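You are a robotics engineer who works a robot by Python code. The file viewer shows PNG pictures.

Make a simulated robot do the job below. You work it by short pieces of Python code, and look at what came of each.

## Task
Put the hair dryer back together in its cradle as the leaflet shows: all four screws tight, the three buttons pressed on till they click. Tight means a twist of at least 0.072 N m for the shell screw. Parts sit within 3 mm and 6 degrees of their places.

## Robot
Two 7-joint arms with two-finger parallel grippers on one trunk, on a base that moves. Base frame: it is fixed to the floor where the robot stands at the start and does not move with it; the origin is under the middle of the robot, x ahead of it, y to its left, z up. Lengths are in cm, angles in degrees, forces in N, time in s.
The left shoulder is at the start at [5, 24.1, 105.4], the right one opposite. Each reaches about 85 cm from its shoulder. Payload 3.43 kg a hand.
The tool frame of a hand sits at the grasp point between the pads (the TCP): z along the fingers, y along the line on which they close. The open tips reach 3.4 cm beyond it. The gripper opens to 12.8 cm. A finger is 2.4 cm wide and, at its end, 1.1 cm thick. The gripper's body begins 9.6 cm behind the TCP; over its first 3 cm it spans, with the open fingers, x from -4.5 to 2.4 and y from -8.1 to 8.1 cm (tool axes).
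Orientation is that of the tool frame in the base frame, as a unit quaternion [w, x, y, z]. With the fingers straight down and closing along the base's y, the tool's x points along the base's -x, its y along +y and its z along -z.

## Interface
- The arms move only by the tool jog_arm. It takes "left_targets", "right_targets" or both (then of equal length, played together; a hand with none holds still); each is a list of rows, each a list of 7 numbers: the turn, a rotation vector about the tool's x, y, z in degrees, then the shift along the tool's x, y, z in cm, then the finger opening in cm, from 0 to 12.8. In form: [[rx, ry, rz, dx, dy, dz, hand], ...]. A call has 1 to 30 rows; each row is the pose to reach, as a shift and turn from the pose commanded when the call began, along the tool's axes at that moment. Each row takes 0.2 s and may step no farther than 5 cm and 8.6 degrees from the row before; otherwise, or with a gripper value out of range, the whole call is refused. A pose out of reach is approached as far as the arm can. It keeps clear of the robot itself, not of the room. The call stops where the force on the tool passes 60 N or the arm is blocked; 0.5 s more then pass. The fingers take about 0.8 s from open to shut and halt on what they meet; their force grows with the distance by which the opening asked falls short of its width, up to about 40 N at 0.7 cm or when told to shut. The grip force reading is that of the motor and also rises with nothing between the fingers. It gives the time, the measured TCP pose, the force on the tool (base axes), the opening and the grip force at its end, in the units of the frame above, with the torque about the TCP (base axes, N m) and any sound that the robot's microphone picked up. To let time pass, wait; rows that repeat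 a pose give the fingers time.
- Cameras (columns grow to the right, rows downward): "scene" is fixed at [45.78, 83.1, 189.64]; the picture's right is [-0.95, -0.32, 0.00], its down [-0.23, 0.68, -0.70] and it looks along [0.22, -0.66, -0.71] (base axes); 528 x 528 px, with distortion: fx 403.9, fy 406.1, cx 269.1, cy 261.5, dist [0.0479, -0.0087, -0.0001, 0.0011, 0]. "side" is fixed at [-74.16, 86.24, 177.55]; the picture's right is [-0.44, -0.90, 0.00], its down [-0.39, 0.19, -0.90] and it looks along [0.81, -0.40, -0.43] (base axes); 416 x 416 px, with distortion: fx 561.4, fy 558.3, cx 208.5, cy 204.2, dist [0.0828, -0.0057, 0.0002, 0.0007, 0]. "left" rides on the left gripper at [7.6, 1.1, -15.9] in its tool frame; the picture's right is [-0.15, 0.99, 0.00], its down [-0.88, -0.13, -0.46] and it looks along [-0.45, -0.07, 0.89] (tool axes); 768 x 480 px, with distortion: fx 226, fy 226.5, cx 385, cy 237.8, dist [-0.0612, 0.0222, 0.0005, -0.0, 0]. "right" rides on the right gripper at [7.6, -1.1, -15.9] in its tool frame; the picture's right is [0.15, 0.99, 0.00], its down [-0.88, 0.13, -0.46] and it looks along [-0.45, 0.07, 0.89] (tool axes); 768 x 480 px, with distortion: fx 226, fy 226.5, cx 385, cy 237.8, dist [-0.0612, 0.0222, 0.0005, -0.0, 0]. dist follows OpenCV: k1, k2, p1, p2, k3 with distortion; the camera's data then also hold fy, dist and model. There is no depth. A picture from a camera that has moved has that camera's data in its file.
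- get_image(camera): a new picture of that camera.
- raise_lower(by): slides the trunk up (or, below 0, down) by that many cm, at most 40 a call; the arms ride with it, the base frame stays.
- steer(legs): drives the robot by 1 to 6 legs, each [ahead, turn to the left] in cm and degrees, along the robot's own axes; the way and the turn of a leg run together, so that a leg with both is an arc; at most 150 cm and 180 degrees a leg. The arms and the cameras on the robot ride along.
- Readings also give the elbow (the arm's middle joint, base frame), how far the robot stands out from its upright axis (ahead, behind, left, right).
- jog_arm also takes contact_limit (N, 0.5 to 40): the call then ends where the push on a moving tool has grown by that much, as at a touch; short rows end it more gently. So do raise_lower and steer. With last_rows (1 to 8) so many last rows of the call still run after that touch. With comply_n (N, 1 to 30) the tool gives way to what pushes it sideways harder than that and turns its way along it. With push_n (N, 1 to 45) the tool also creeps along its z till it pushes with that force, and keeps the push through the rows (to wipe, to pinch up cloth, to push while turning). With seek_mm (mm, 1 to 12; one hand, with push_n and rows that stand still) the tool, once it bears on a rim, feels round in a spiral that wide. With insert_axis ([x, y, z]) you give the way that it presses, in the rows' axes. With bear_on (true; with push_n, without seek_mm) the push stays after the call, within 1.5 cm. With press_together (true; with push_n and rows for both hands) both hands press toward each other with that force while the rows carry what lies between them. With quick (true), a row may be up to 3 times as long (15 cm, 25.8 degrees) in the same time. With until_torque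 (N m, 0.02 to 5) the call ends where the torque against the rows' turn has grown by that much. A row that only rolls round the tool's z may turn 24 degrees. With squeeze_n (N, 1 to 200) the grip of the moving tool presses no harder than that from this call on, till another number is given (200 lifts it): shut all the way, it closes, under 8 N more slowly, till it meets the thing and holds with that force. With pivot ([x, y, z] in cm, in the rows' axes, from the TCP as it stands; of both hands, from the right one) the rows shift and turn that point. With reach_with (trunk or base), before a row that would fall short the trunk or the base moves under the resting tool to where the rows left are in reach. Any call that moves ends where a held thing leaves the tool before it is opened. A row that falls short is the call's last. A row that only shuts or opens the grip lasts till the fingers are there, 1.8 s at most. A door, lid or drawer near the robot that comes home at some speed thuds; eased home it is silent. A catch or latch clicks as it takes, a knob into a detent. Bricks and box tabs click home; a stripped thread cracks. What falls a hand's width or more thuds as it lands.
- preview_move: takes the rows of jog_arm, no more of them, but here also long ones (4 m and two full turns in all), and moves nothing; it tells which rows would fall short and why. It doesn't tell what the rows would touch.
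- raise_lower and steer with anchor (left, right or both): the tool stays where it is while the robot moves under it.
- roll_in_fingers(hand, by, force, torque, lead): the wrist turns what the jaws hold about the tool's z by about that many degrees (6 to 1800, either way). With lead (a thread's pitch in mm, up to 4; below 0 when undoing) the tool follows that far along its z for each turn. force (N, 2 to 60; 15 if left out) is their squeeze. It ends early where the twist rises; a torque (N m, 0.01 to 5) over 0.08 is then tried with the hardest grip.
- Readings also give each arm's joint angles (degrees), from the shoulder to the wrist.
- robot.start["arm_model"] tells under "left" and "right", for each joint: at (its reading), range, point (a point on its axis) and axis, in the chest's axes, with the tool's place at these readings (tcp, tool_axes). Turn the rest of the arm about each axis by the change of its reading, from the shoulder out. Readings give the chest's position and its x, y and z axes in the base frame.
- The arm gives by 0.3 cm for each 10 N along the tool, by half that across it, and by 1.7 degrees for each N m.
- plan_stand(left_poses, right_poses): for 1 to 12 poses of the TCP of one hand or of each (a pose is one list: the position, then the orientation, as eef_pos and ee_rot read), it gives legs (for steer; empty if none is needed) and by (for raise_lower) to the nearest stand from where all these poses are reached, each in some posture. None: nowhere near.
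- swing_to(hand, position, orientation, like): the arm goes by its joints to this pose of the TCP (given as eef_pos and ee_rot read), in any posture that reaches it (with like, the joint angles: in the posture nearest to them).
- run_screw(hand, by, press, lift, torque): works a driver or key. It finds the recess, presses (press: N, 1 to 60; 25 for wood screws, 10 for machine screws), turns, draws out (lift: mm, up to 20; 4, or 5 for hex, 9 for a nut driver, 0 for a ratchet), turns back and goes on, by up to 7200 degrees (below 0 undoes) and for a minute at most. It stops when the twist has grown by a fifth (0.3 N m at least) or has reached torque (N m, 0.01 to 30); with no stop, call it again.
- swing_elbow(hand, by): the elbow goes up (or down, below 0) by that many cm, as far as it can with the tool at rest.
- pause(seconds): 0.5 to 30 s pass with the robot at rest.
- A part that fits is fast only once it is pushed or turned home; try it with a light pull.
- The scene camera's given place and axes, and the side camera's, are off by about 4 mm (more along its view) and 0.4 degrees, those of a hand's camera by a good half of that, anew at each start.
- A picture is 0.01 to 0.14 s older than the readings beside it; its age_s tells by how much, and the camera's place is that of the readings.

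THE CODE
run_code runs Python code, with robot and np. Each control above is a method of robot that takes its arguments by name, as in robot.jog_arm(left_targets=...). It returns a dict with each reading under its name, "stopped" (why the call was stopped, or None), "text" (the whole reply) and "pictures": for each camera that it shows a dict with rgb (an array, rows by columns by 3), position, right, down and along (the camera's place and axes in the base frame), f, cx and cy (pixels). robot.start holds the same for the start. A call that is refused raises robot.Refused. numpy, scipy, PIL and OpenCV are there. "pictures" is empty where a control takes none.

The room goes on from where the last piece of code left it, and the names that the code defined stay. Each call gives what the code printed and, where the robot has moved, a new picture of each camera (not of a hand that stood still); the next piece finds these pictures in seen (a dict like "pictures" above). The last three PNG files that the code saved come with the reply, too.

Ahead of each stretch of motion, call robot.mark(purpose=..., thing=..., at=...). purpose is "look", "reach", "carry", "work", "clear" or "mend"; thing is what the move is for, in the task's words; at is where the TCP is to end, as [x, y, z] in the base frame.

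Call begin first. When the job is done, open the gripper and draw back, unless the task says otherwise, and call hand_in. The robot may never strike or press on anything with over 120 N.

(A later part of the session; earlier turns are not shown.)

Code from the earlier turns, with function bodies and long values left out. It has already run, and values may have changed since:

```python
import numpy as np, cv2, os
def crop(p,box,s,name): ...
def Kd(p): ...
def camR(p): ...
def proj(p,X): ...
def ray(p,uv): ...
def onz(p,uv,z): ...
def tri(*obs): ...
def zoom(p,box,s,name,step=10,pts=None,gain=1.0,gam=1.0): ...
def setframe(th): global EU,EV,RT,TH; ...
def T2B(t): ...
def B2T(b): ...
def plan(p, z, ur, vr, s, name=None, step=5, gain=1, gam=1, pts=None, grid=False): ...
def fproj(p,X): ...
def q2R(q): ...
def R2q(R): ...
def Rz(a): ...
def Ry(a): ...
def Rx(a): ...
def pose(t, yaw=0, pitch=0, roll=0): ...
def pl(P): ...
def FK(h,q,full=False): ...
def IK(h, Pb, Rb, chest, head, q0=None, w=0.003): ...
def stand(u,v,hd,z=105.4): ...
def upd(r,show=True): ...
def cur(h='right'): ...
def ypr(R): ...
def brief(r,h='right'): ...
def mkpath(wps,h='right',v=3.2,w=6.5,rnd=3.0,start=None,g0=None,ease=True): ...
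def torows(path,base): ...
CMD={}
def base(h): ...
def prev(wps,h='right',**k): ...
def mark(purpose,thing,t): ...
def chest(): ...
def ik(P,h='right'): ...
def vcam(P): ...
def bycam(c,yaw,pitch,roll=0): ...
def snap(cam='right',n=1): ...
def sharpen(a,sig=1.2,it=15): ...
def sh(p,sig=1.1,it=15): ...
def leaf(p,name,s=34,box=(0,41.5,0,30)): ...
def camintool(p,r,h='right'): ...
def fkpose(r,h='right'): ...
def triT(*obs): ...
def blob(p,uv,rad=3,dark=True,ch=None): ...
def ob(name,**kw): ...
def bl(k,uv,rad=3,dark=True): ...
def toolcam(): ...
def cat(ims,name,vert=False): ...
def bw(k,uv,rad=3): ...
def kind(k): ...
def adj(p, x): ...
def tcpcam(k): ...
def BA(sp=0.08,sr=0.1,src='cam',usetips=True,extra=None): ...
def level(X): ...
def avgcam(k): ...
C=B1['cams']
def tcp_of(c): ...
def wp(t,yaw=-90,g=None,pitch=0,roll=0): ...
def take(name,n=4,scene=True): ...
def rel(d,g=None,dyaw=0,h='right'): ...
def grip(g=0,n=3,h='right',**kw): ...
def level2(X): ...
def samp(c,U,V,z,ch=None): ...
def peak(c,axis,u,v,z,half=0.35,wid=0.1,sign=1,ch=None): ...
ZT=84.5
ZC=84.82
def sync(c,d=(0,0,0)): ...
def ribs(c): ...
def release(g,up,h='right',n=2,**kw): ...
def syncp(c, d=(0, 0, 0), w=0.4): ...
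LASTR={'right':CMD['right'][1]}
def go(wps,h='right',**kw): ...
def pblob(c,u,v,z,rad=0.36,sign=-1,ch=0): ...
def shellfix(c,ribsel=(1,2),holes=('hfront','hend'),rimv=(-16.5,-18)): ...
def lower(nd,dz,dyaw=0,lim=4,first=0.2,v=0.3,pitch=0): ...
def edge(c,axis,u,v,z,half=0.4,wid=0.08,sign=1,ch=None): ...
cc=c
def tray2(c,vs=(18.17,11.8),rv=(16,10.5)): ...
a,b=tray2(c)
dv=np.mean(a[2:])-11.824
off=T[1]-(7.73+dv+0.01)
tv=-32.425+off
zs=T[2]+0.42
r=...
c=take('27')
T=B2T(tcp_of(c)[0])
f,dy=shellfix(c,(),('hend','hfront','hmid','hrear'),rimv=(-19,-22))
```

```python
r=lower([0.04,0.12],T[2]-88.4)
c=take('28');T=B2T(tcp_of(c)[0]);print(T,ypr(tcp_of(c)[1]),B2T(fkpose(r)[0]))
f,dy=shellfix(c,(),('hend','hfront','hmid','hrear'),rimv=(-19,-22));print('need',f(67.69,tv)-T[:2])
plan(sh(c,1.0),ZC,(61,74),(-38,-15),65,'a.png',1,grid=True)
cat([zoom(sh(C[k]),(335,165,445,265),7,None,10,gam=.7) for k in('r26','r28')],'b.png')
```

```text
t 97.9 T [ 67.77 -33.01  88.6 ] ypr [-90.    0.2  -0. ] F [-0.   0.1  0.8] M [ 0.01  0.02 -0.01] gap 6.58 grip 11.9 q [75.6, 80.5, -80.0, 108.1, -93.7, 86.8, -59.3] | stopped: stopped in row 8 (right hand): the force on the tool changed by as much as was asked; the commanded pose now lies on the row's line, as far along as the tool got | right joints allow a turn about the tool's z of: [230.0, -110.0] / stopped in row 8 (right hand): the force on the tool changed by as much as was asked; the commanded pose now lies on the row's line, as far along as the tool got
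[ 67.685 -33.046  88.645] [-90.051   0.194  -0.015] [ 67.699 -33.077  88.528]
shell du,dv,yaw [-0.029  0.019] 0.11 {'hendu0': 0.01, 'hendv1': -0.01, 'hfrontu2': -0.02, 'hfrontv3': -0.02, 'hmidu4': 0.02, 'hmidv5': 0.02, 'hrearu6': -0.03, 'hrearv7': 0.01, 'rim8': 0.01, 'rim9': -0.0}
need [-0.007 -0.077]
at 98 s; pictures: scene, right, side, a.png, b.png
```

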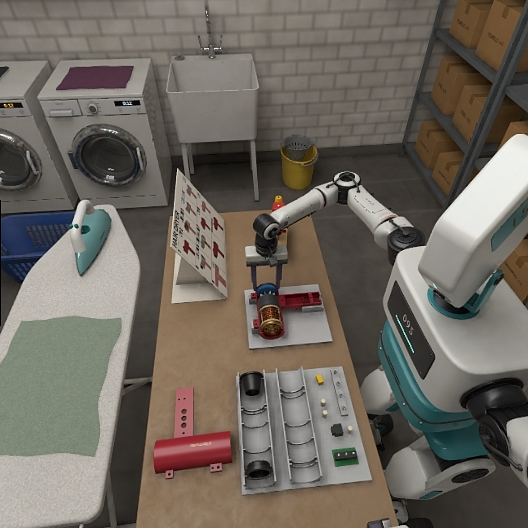

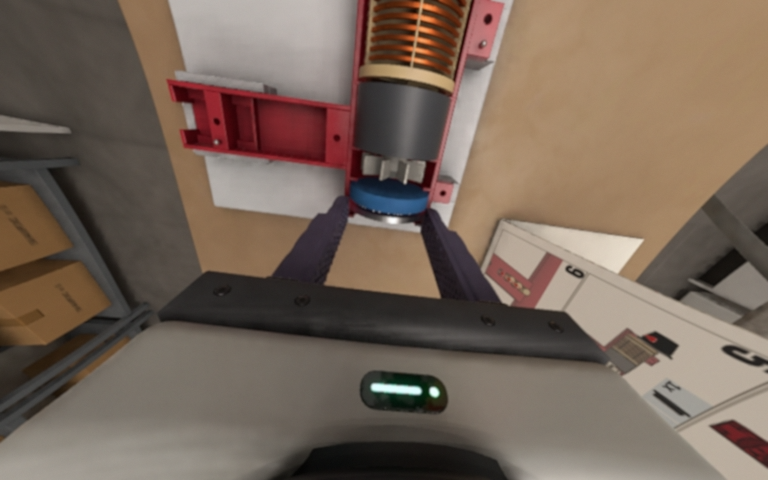

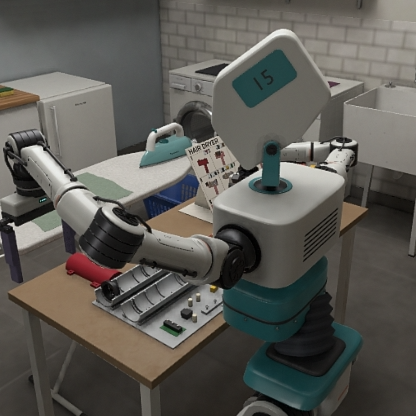

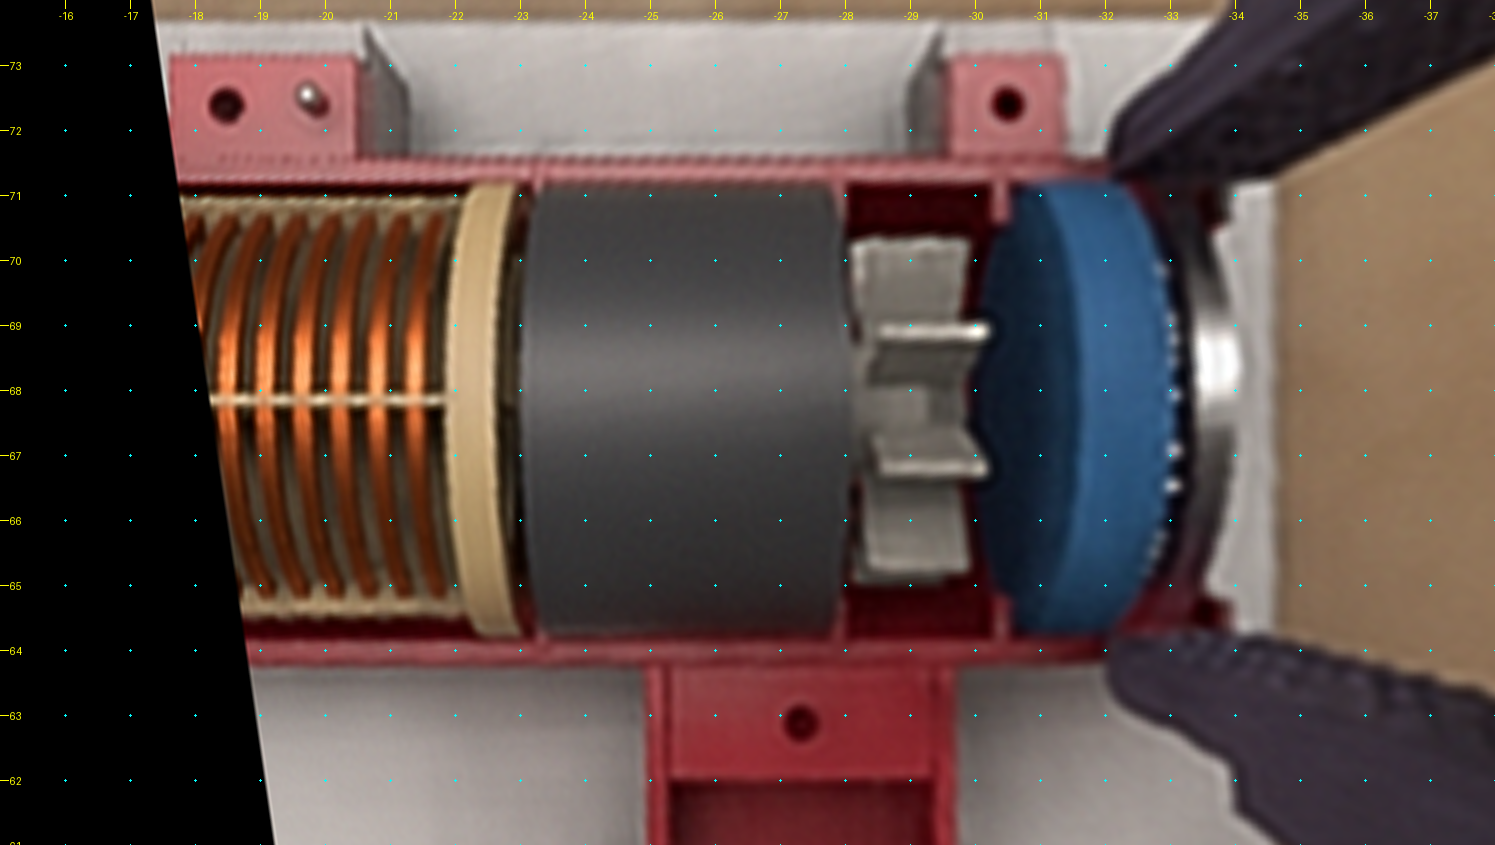

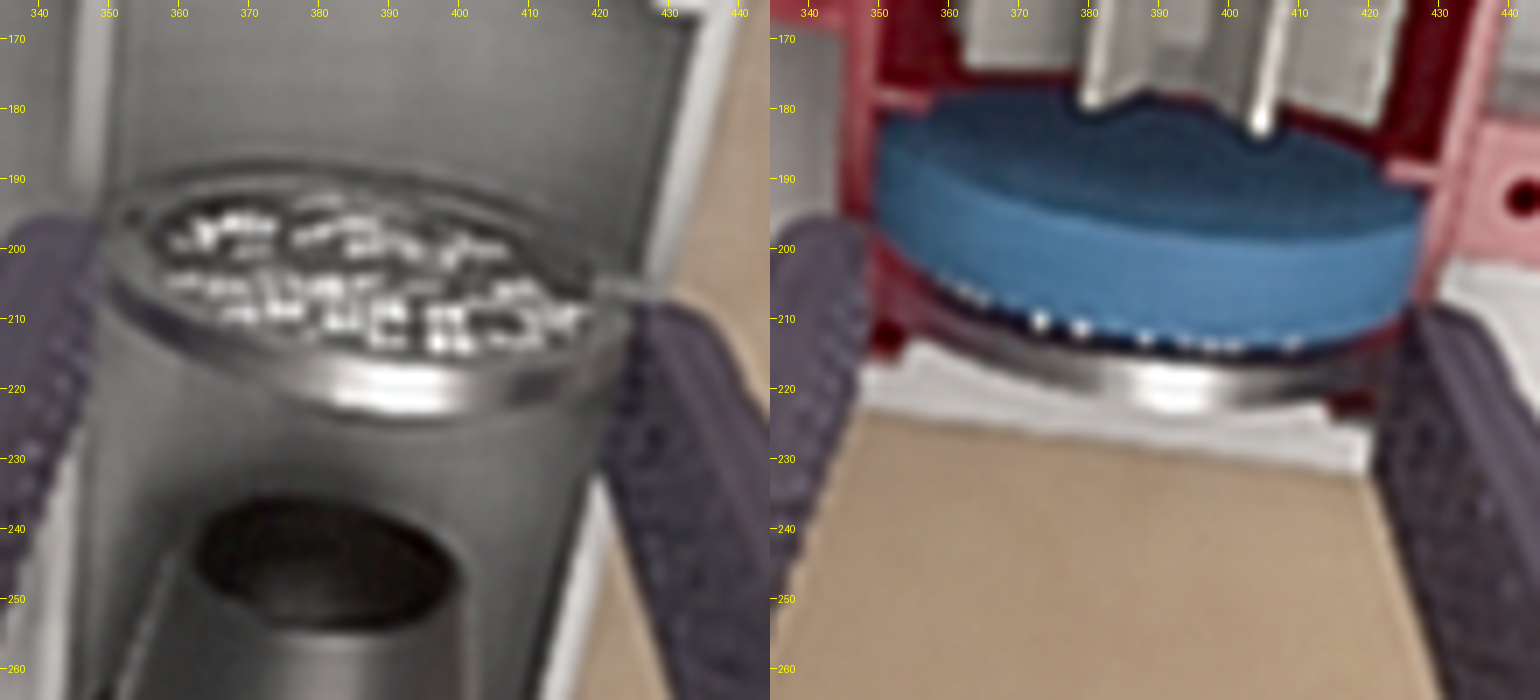

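```python
syncp(C['r28'],(0.03,-0.02,-0.03))
b=B2T(base('right')[0])
W=[wp([b[0],b[1],94.6],g=8.0),wp([75.15,22.98,94.3],g=8.0),wp([75.15,22.98,88.2],g=8.0)]
prev(W,v=3.4,rnd=2.0);print(ik(W[-1]),ik(wp([75.15,22.98,97])))
mark('clear','the silver mesh',[67.7,-33.1,94])
r=grip(7.6,1)
mark('reach','the rear cap',[75.15,22.98,88.15])
r=go(W,v=3.4,rnd=2.0,hold=1)
c=take('29');T=B2T(tcp_of(c)[0]);print(T,ypr(tcp_of(c)[1]),B2T(fkpose(r)[0]))
tray2(c,(18.17,24.19),(25.3,16));print([peak(c,'v',u,v,ZT) for u in (61,67.25) for v in(22.66,21.7)],[edge(c,'v',u,25.95,ZT,sign=-1) for u in(60.42,67.82,71.4,78.8)])
plan(sh(c,1.0),ZT,(60,82),(12,30),55,'a.png',1,grid=True,gam=.8)
```

```text
23 right hand would fall short: row 21, 22, 23 (row 21: the arm would meet the robot's body; short by 2.2 cm and 0.0 degrees; no clear posture reaches the last pose from here; it does with the base 10.0 cm ahead and 0.0 to the left; it does with the tool turned by [14.0, 6.0, 0.0] degrees about the base axes; with reach_with the robot looks for a place from which the rows are in reach)
(array([ 83., -20., -85.,  41., -99.,  90., -27.]), np.float64(0.01)) (array([ 95., -20., -87.,  40., -87.,  94., -27.]), np.float64(0.04))
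t 98.6 T [ 67.77 -33.01  88.6 ] ypr [-90.    0.2  -0. ] F [-0.9  0.3 -0.4] M [0.02 0.01 0.  ] gap 7.62 grip 0.0 q [75.6, 80.5, -80.0, 108.1, -93.7, 86.8, -59.3] | stopped: None | right joints allow a turn about the tool's z of: [230.0, -110.0]
t 103.2 T [75.11 22.27 93.26] ypr [-90.   -0.1  -0.1] F [0.8 0.1 0.1] M [ 0.01 -0.04  0.  ] gap 7.99 grip 0.1 q [88.3, -17.9, -82.5, 43.7, -96.8, 94.3, -25.4] | stopped: None | right hand out of reach, approached as far as the arm can: row 21 (row 21: the arm would meet the robot's body; short by 1.7 cm and 0.0 degrees) / right joints allow a turn about the tool's z of: [0.0, -140.0]
[75.127 22.315 93.288] [-90.047  -0.094  -0.061] [75.205 22.412 93.198]
ribs [18.009, 18.103, 24.11, 24.111] rims [71.366, 78.775, 71.398, 78.775] centre 75.0785
[22.571, 21.6, 22.589, 21.601] [25.782, 25.897, 25.889, 25.886]
at 103 s; pictures: scene, right, side, a.png
```

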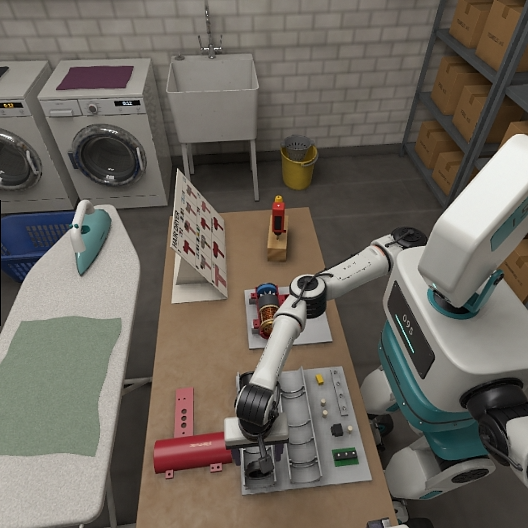

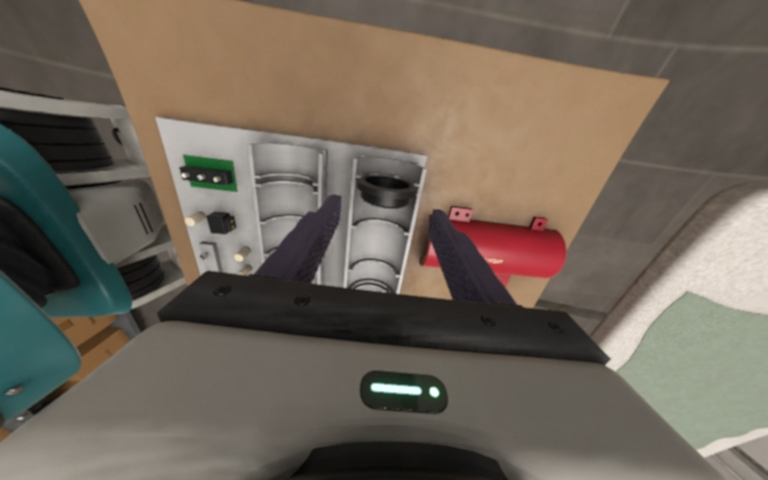

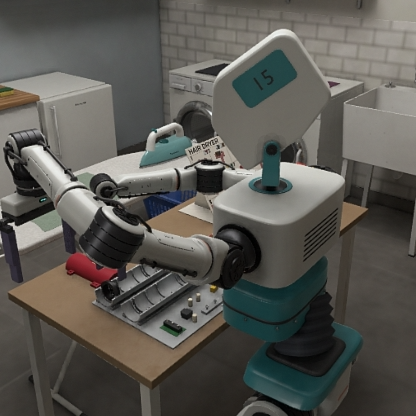

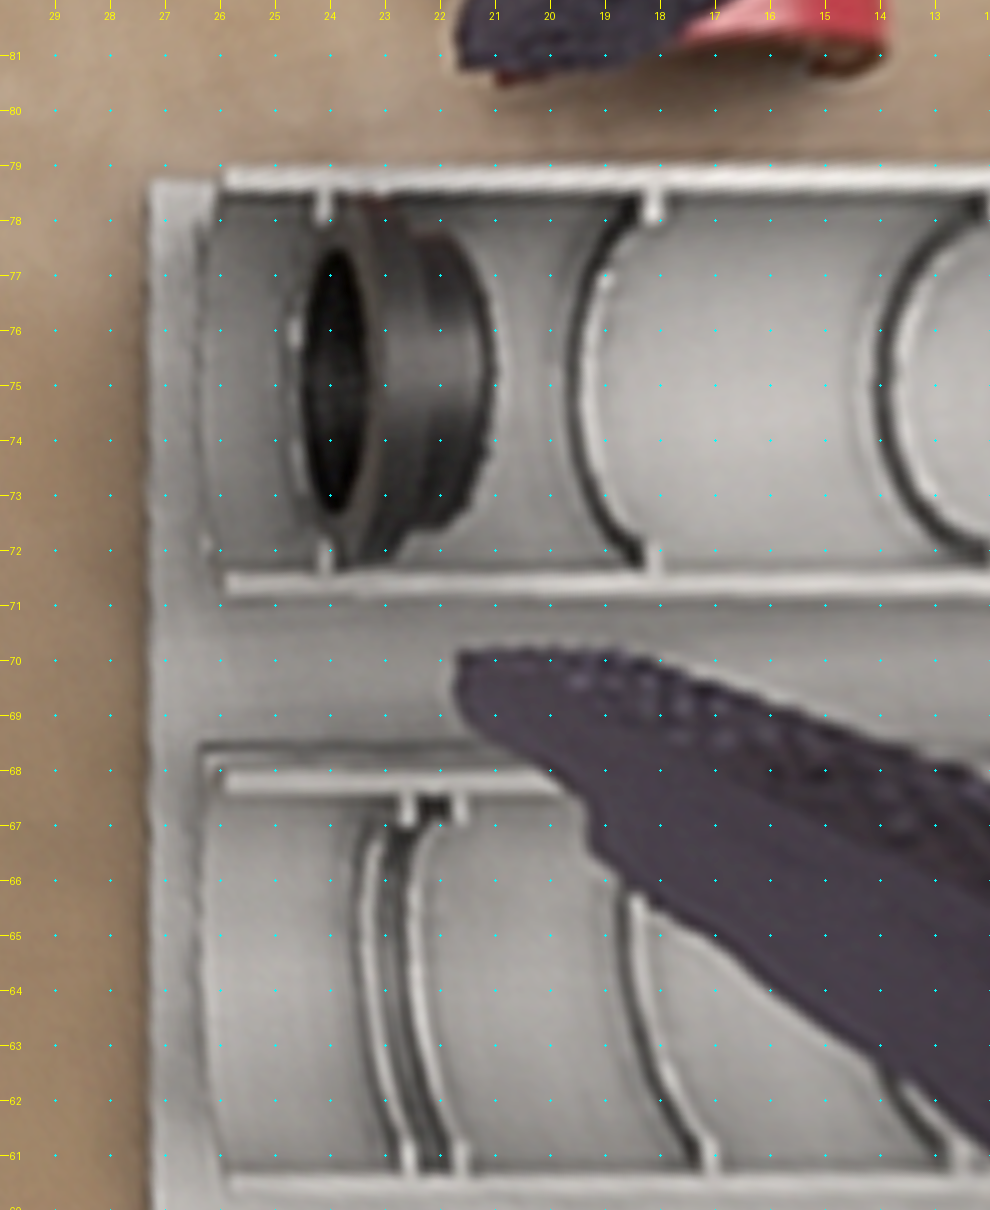

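```python
mark('reach','the rear cap',[75.15,22.98,88.15])
r=upd(robot.steer(legs=[[0,4]],anchor='right'));print(r['robot x, y, heading'],B2T(r['chest position']))
CMD.pop('right',None);LASTR['right']=cur()[1]
W=[wp([75.15,22.98,92],g=8.0),wp([75.15,22.98,88.2],g=8.0)]
def ok(wps,h='right',**k):
    b=base(h);path=mkpath(wps,h,start=b,**k)
    if len(path)>30: path=[path[i] for i in np.linspace(0,len(path)-1,30).round().astype(int)]
    t=robot.preview_move(**{h+'_targets':torows(path,b)})['text']
    if 'every row is in reach' not in t: raise Exception(t)
ok(W,v=2);ok([wp([75.15,22.98,98])],v=2)
r=go(W,v=2.0,rnd=0.6,hold=1)
c=take('30');T=B2T(tcp_of(c)[0]);print(T,ypr(tcp_of(c)[1]),B2T(fkpose(r)[0]))
tray2(c,(18.17,24.19),(25.3,16));print([peak(c,'v',u,v,ZT) for u in (61,67.25) for v in(22.66,21.7)],[edge(c,'v',u,25.95,ZT,sign=-1) for u in(60.42,67.82,71.4,78.8)])
plan(sh(c,1.0),ZT,(60,82),(12,30),55,'a.png',1,grid=True,gam=.8)
```

```text
t 104.8 T [75.2  22.45 93.23] ypr [-90.2  -0.3  -0. ] F [ 1.  -0.   0.2] M [ 0.   -0.01  0.  ] gap 7.99 grip 0.1 q [87.7, -10.4, -82.4, 52.3, -96.6, 94.7, -20.5] | stopped: None | 
[20.39, 16.81, 31.7] [ 25.984   7.027 115.35 ]
t 106.1 T [75.14 22.98 88.3 ] ypr [-90.2  -0.2   0. ] F [-0.4  0.2 -0.4] M [-0.04 -0.01  0.01] gap 7.99 grip 0.1 q [83.2, -11.8, -85.4, 50.0, -98.9, 90.1, -21.2] | stopped: None | right joints allow a turn about the tool's z of: [190.0, -150.0]
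[75.102 23.019 88.305] [-90.103  -0.197   0.031] [75.205 22.947 88.206]
ribs [18.084, 18.226, 24.337, 24.309] rims [71.37, 78.808, 71.387, 78.798] centre 75.09075
[22.728, 21.765, 22.735, 21.71] [25.988, 26.058, 26.062, 26.046]
at 106 s; pictures: scene, right, left, side, a.png
```

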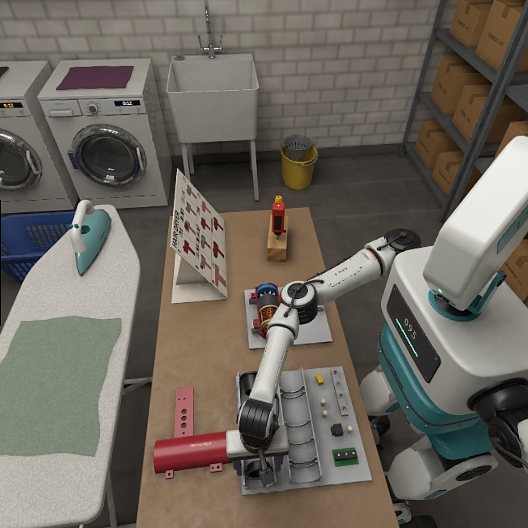

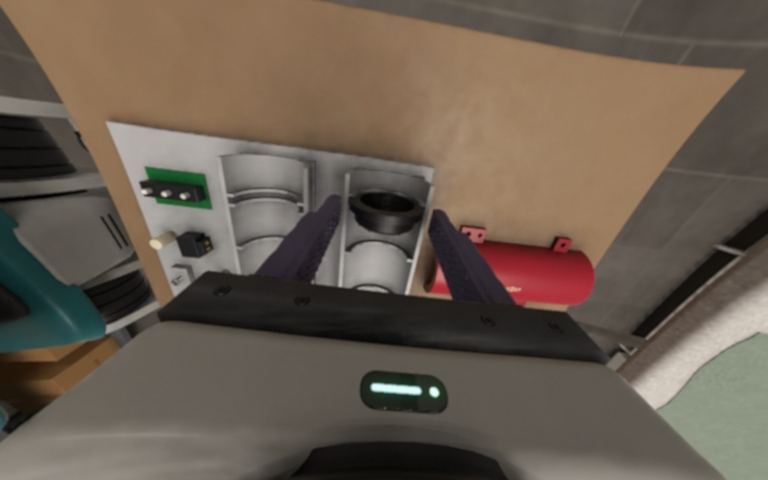

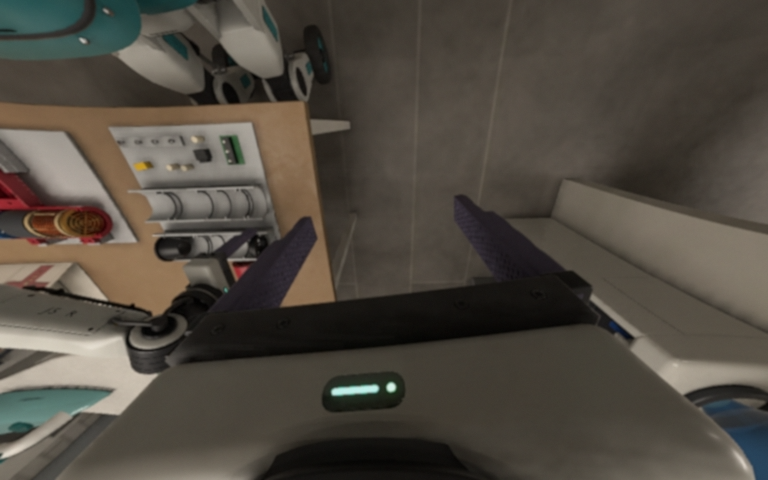

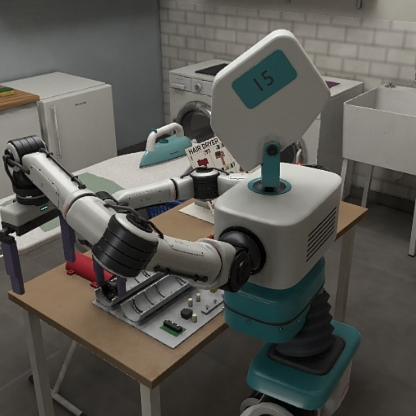

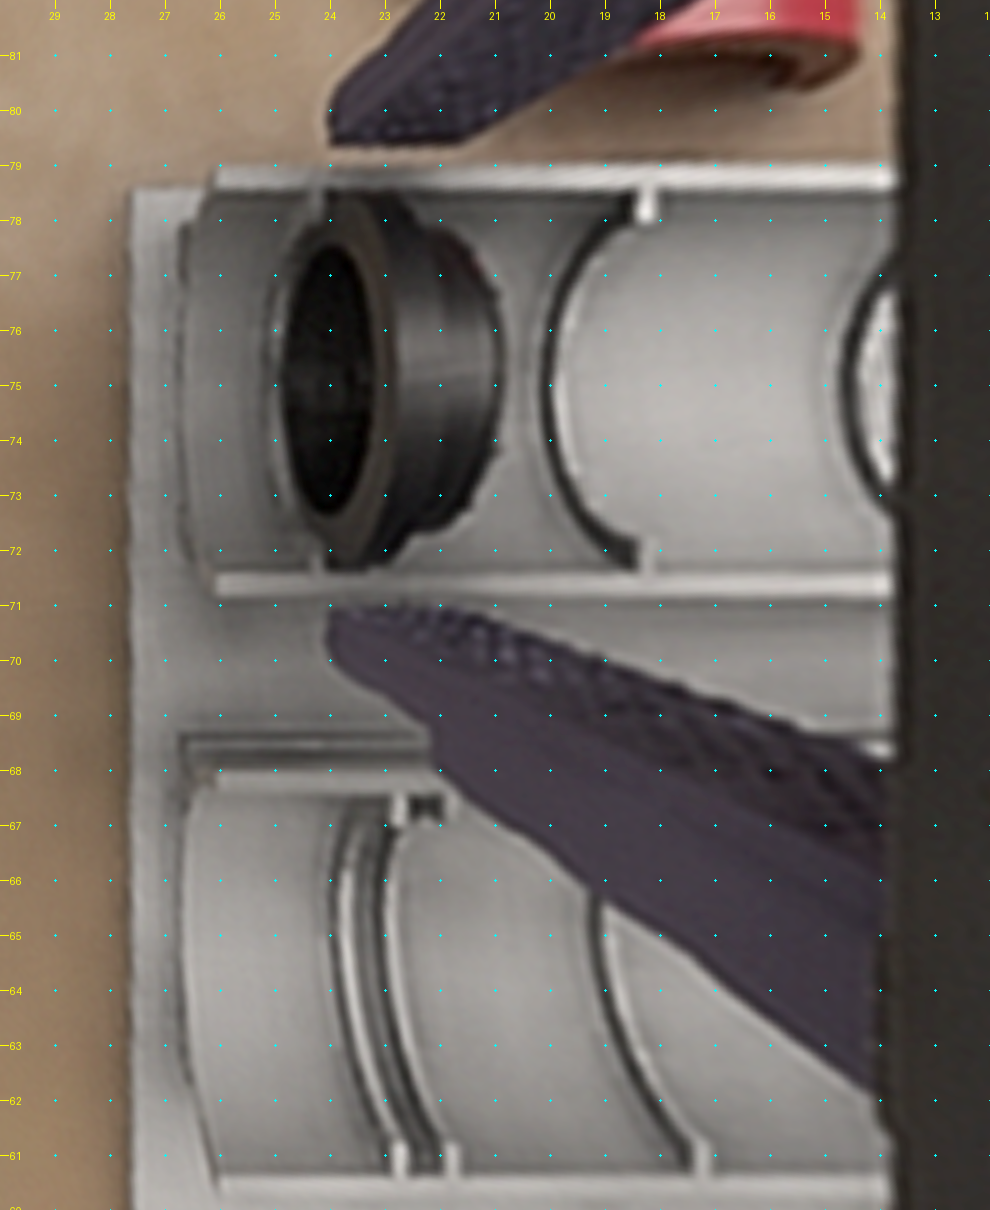

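```python
r=grip(0,2,squeeze_n=15)
c=take('31',scene=False);T=B2T(tcp_of(c)[0]);print(T,ypr(tcp_of(c)[1]),B2T(fkpose(r)[0]))
a,b=tray2(c,(18.17,),(25.3,16));m=[peak(c,'v',u,22.66,ZT) for u in (61,67.25)];print(m)
dv=np.mean([np.mean(m)-22.66,a[1]-18.18]);off=T[1]-(23.66+dv);print('tcp - flange',off)
assert 6.3<r['right_finger_gap']<6.9
syncp(c,(75.15-np.mean(b),-dv,0))
tv=-33.375+off;zs=T[2]+0.38
W=[wp([75.15,22.95,97.8],-90.1),wp([71,-14,97.8],-90.1),wp([67.68,tv-0.25,97.4]),wp([67.68,tv-0.1,93]),wp([67.68,tv-0.05,zs+2.0])]
ok(W,v=2.8,rnd=1.8)
mark('carry','the rear cap',[67.68,tv,zs])
r=go(W,v=2.8,rnd=1.8,hold=1)
c=take('32');T=B2T(tcp_of(c)[0]);print(T,ypr(tcp_of(c)[1]),B2T(fkpose(r)[0]))
f,dy=shellfix(c,(),('hend','hfront','hmid','hrear'),rimv=(-19,-22));print('need',f(67.69,tv)-T[:2])
plan(sh(c,1.0),ZC,(61,74),(-38,-15),65,'a.png',1,grid=True)
cat([zoom(sh(C[k]),(335,165,445,265),7,None,10,gam=.6) for k in('r31','r32')],'b.png')
```

```text
t 108.2 T [75.15 22.97 88.29] ypr [-90.2  -0.2   0. ] F [ 0.4 -0.2  0.2] M [ 0.04  0.   -0.01] gap 6.62 grip 12.0 q [83.2, -11.7, -85.5, 50.1, -98.9, 90.0, -21.2] | stopped: None | right joints allow a turn about the tool's z of: [190.0, -150.0]
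[75.106 23.013 88.294] [-90.102  -0.202   0.036] [75.252 22.9   88.166]
ribs [18.133, 18.227] rims [71.371, 78.823, 71.387, 78.799] centre 75.095
[22.728, 22.735]
tcp - flange -0.7061046066390695
t 114.4 T [ 67.83 -34.38  90.54] ypr [-90.    0.2  -0.1] F [-0.3 -0.2 -0.7] M [0.03 0.03 0.02] gap 6.62 grip 12.5 q [77.4, 88.5, -79.4, 109.8, -91.0, 88.6, -61.5] | stopped: None | right joints allow a turn about the tool's z of: [230.0, -110.0]
[ 67.711 -34.234  90.604] [-90.031   0.235  -0.188] [ 67.755 -34.195  90.516]
shell du,dv,yaw [-0.044 -0.052] 0.19 {'hendu0': 0.07, 'hendv1': 0.0, 'hfrontu2': -0.02, 'hfrontv3': -0.05, 'hmidu4': 0.03, 'hmidv5': 0.01, 'hrearu6': -0.03, 'hrearv7': 0.01, 'rim8': -0.04, 'rim9': 0.01}
need [-0.033  0.101]
at 114 s; pictures: scene, right, side, a.png, b.png
```

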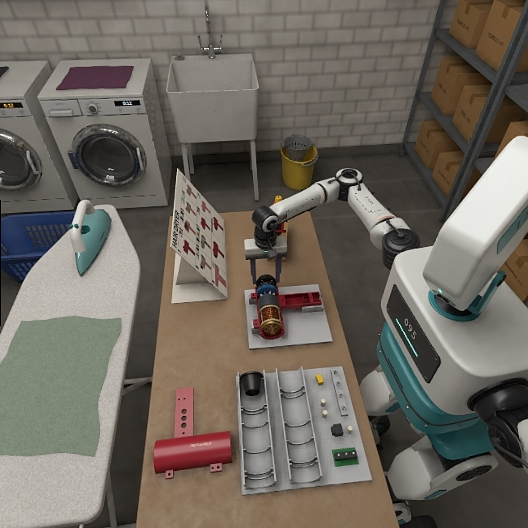

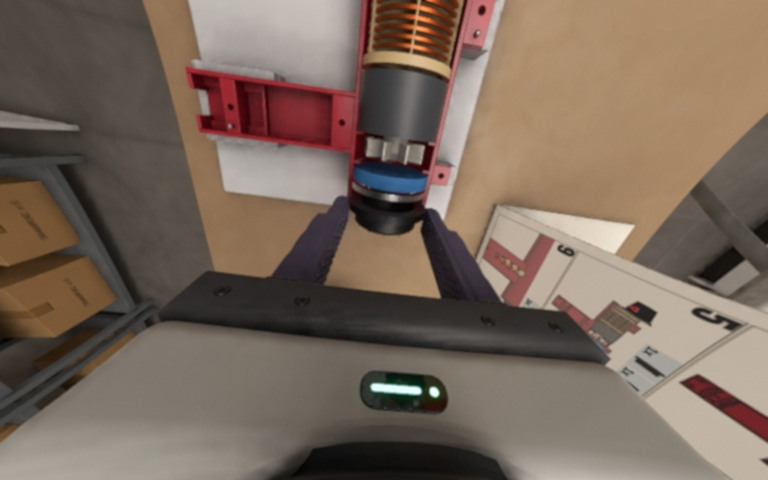

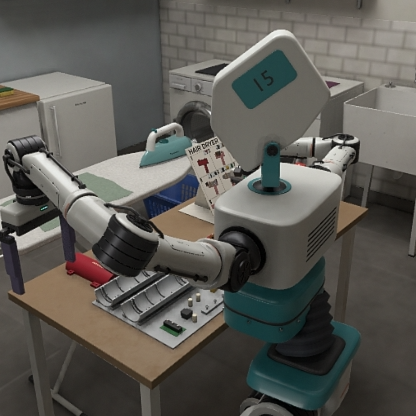

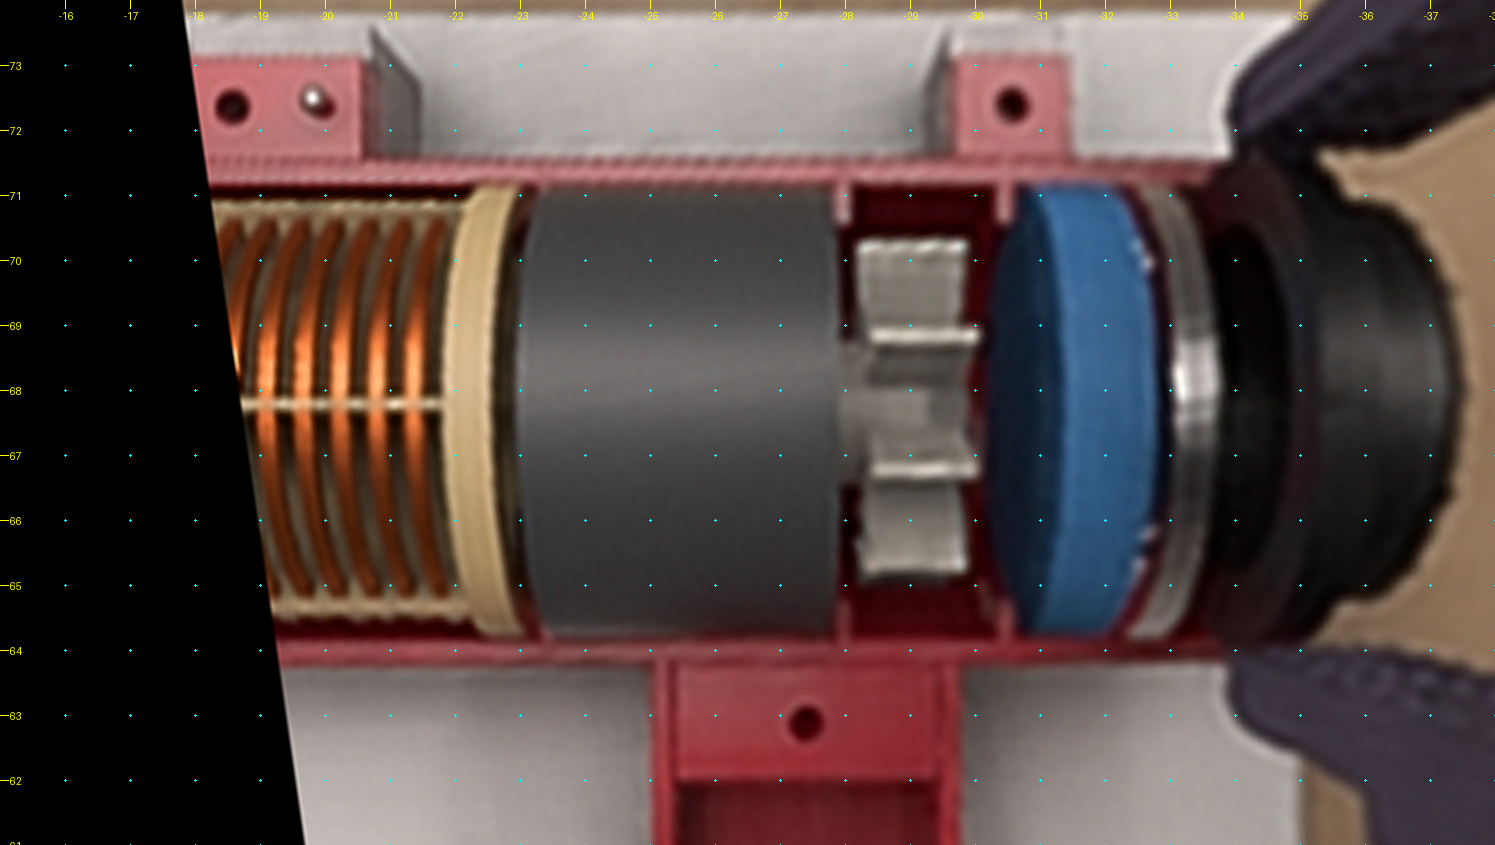

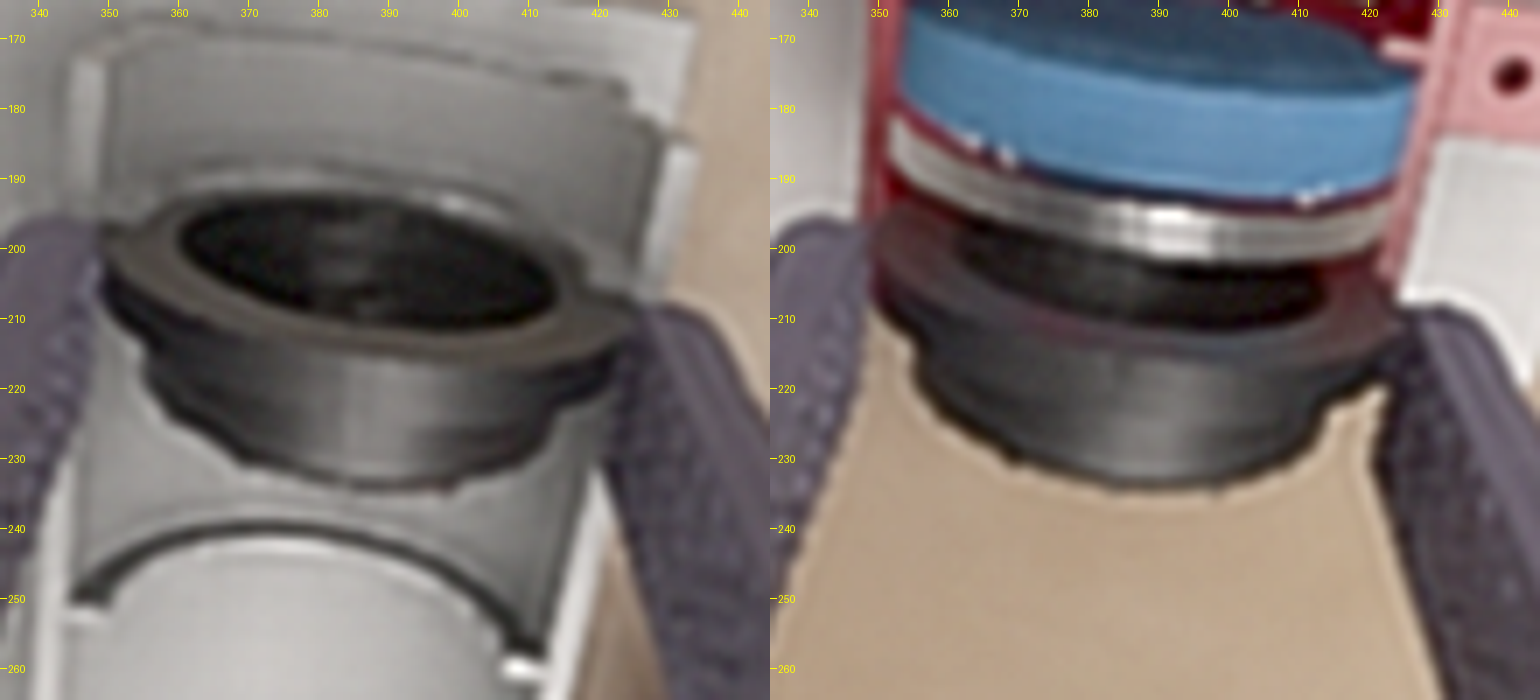

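```python
r=lower([-0.04,0.075],T[2]-88.4)
c=take('33');T=B2T(tcp_of(c)[0]);print(T,ypr(tcp_of(c)[1]),B2T(fkpose(r)[0]))
f,dy=shellfix(c,(),('hend','hmid','hrear'),rimv=(-22,));print('need',f(67.69,tv)-T[:2])
plan(sh(c,1.0),ZC,(61,74),(-38,-15),65,'a.png',1,grid=True)
cat([zoom(sh(C[k]),(335,165,445,265),7,None,10,gam=.6) for k in('r31','r33')],'b.png')
```

```text
t 116.4 T [ 67.83 -34.06  88.79] ypr [-90.    0.2  -0.1] F [-0.5 -1.8  2.3] M [-0.03  0.06  0.01] gap 6.62 grip 11.9 q [75.1, 88.2, -80.8, 109.7, -92.4, 85.2, -61.2] | stopped: None | right joints allow a turn about the tool's z of: [230.0, -110.0]
[ 67.806 -33.997  88.679] [-90.027   0.188  -0.159] [ 67.7   -34.094  88.498]
shell du,dv,yaw [0.082 0.046] 0.14 {'hendu0': -0.0, 'hendv1': -0.01, 'hmidu2': 0.01, 'hmidv3': 0.02, 'hrearu4': -0.01, 'hrearv5': -0.01, 'rim6': -0.0}
need [-0.011 -0.038]
at 116 s; pictures: scene, right, side, a.png, b.png
```

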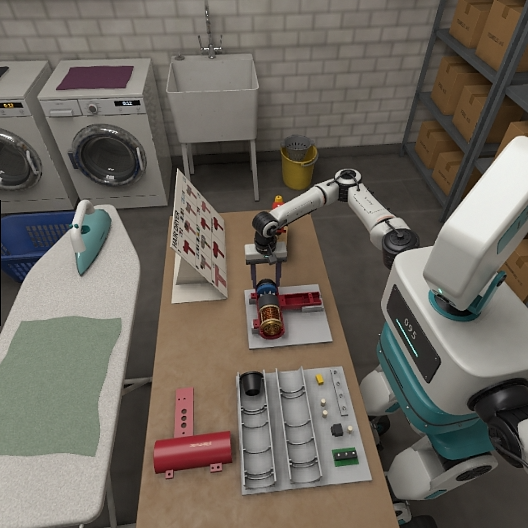

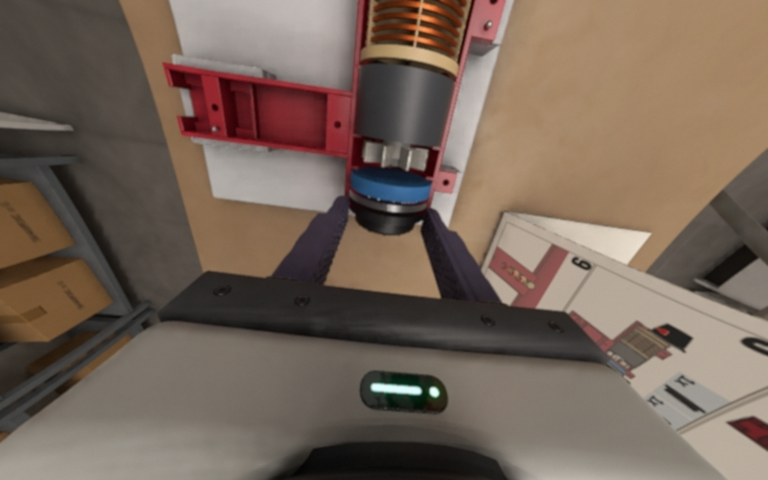

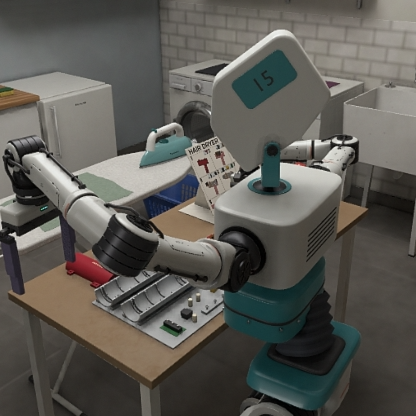

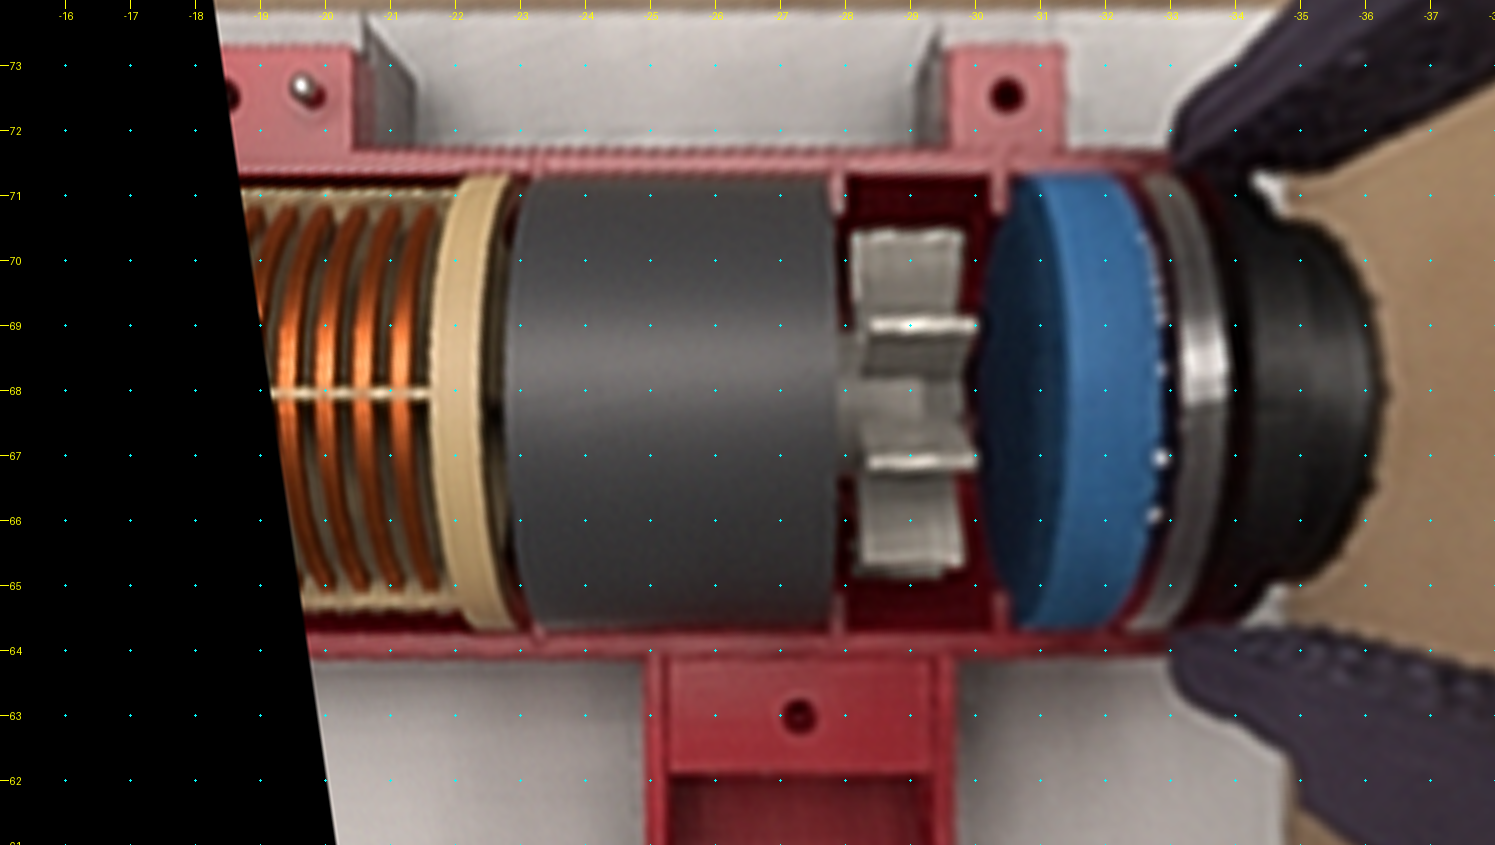

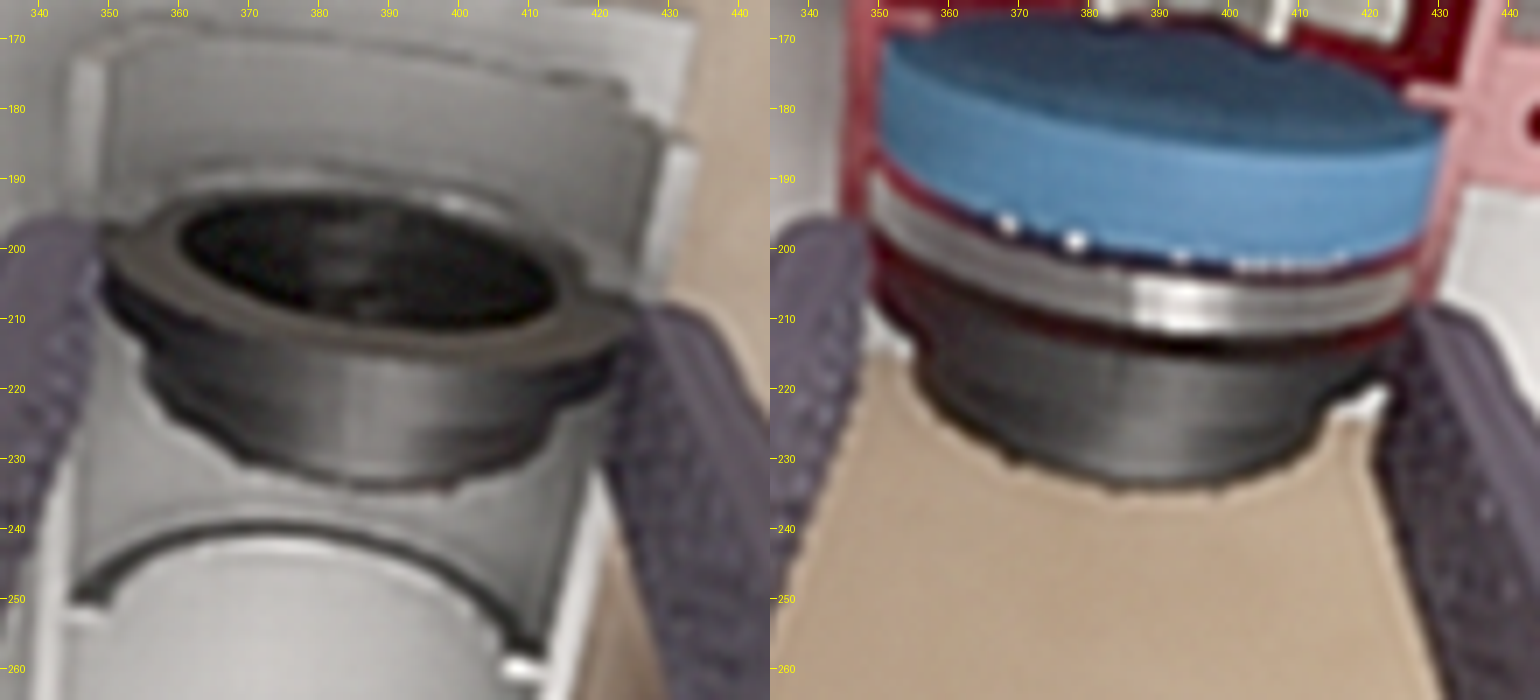

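```python
syncp(C['r33'],(-0.03,-0.02,-0.1))
b=B2T(base('right')[0])
W=[wp([b[0],b[1],94.6],g=8.0),wp([75.15,-0.03,94.5],g=8.0),wp([75.15,-0.03,88.18],g=8.0)]
ok(W,v=3.2,rnd=2.0)
mark('clear','the rear cap',[67.7,-34.1,94])
r=grip(7.6,1)
mark('reach','the nozzle',[75.15,-0.03,88.15])
r=go(W,v=3.2,rnd=2.0,hold=1)
c=take('34');T=B2T(tcp_of(c)[0]);print(T,ypr(tcp_of(c)[1]),B2T(fkpose(r)[0]))
tray2(c,(11.82,8.16,7.3),(10,5));print([peak(c,'v',u,v,ZT) for u in (61,67.25) for v in(4.65,3.1)]);print([peak(C['r25'],'v',u,-0.25,ZT) for u in (72,78.25)])
plan(sh(c,1.0),ZT,(60,82),(-6,14),55,'a.png',1,grid=True,gam=.8)
```

```text
t 117.2 T [ 67.72 -34.07  88.49] ypr [-90.    0.2  -0.1] F [-0.   0.1 -0.1] M [ 0.   -0.02  0.04] gap 7.59 grip 0.1 q [75.0, 88.2, -80.9, 109.7, -92.5, 85.0, -61.2] | stopped: None | right joints allow a turn about the tool's z of: [230.0, -110.0]
t 121.0 T [74.97 -0.11 88.24] ypr [-90.    0.3  -0.1] F [0.5 0.4 0.5] M [0.04 0.   0.  ] gap 8.05 grip 0.0 q [80.5, 31.6, -83.6, 94.5, -98.0, 92.2, -20.5] | stopped: None | right joints allow a turn about the tool's z of: [190.0, -150.0]
[74.95  -0.097 88.285] [-90.015   0.248  -0.108] [75.03  -0.049 88.178]
ribs [11.764, 11.782, 8.118, 8.132, 7.254, 7.281] rims [71.431, 78.827, 71.436, 78.835] centre 75.13225
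[4.577, 3.019, 4.59, 3.039]
[-0.23, -0.219]
at 121 s; pictures: scene, right, side, a.png
```

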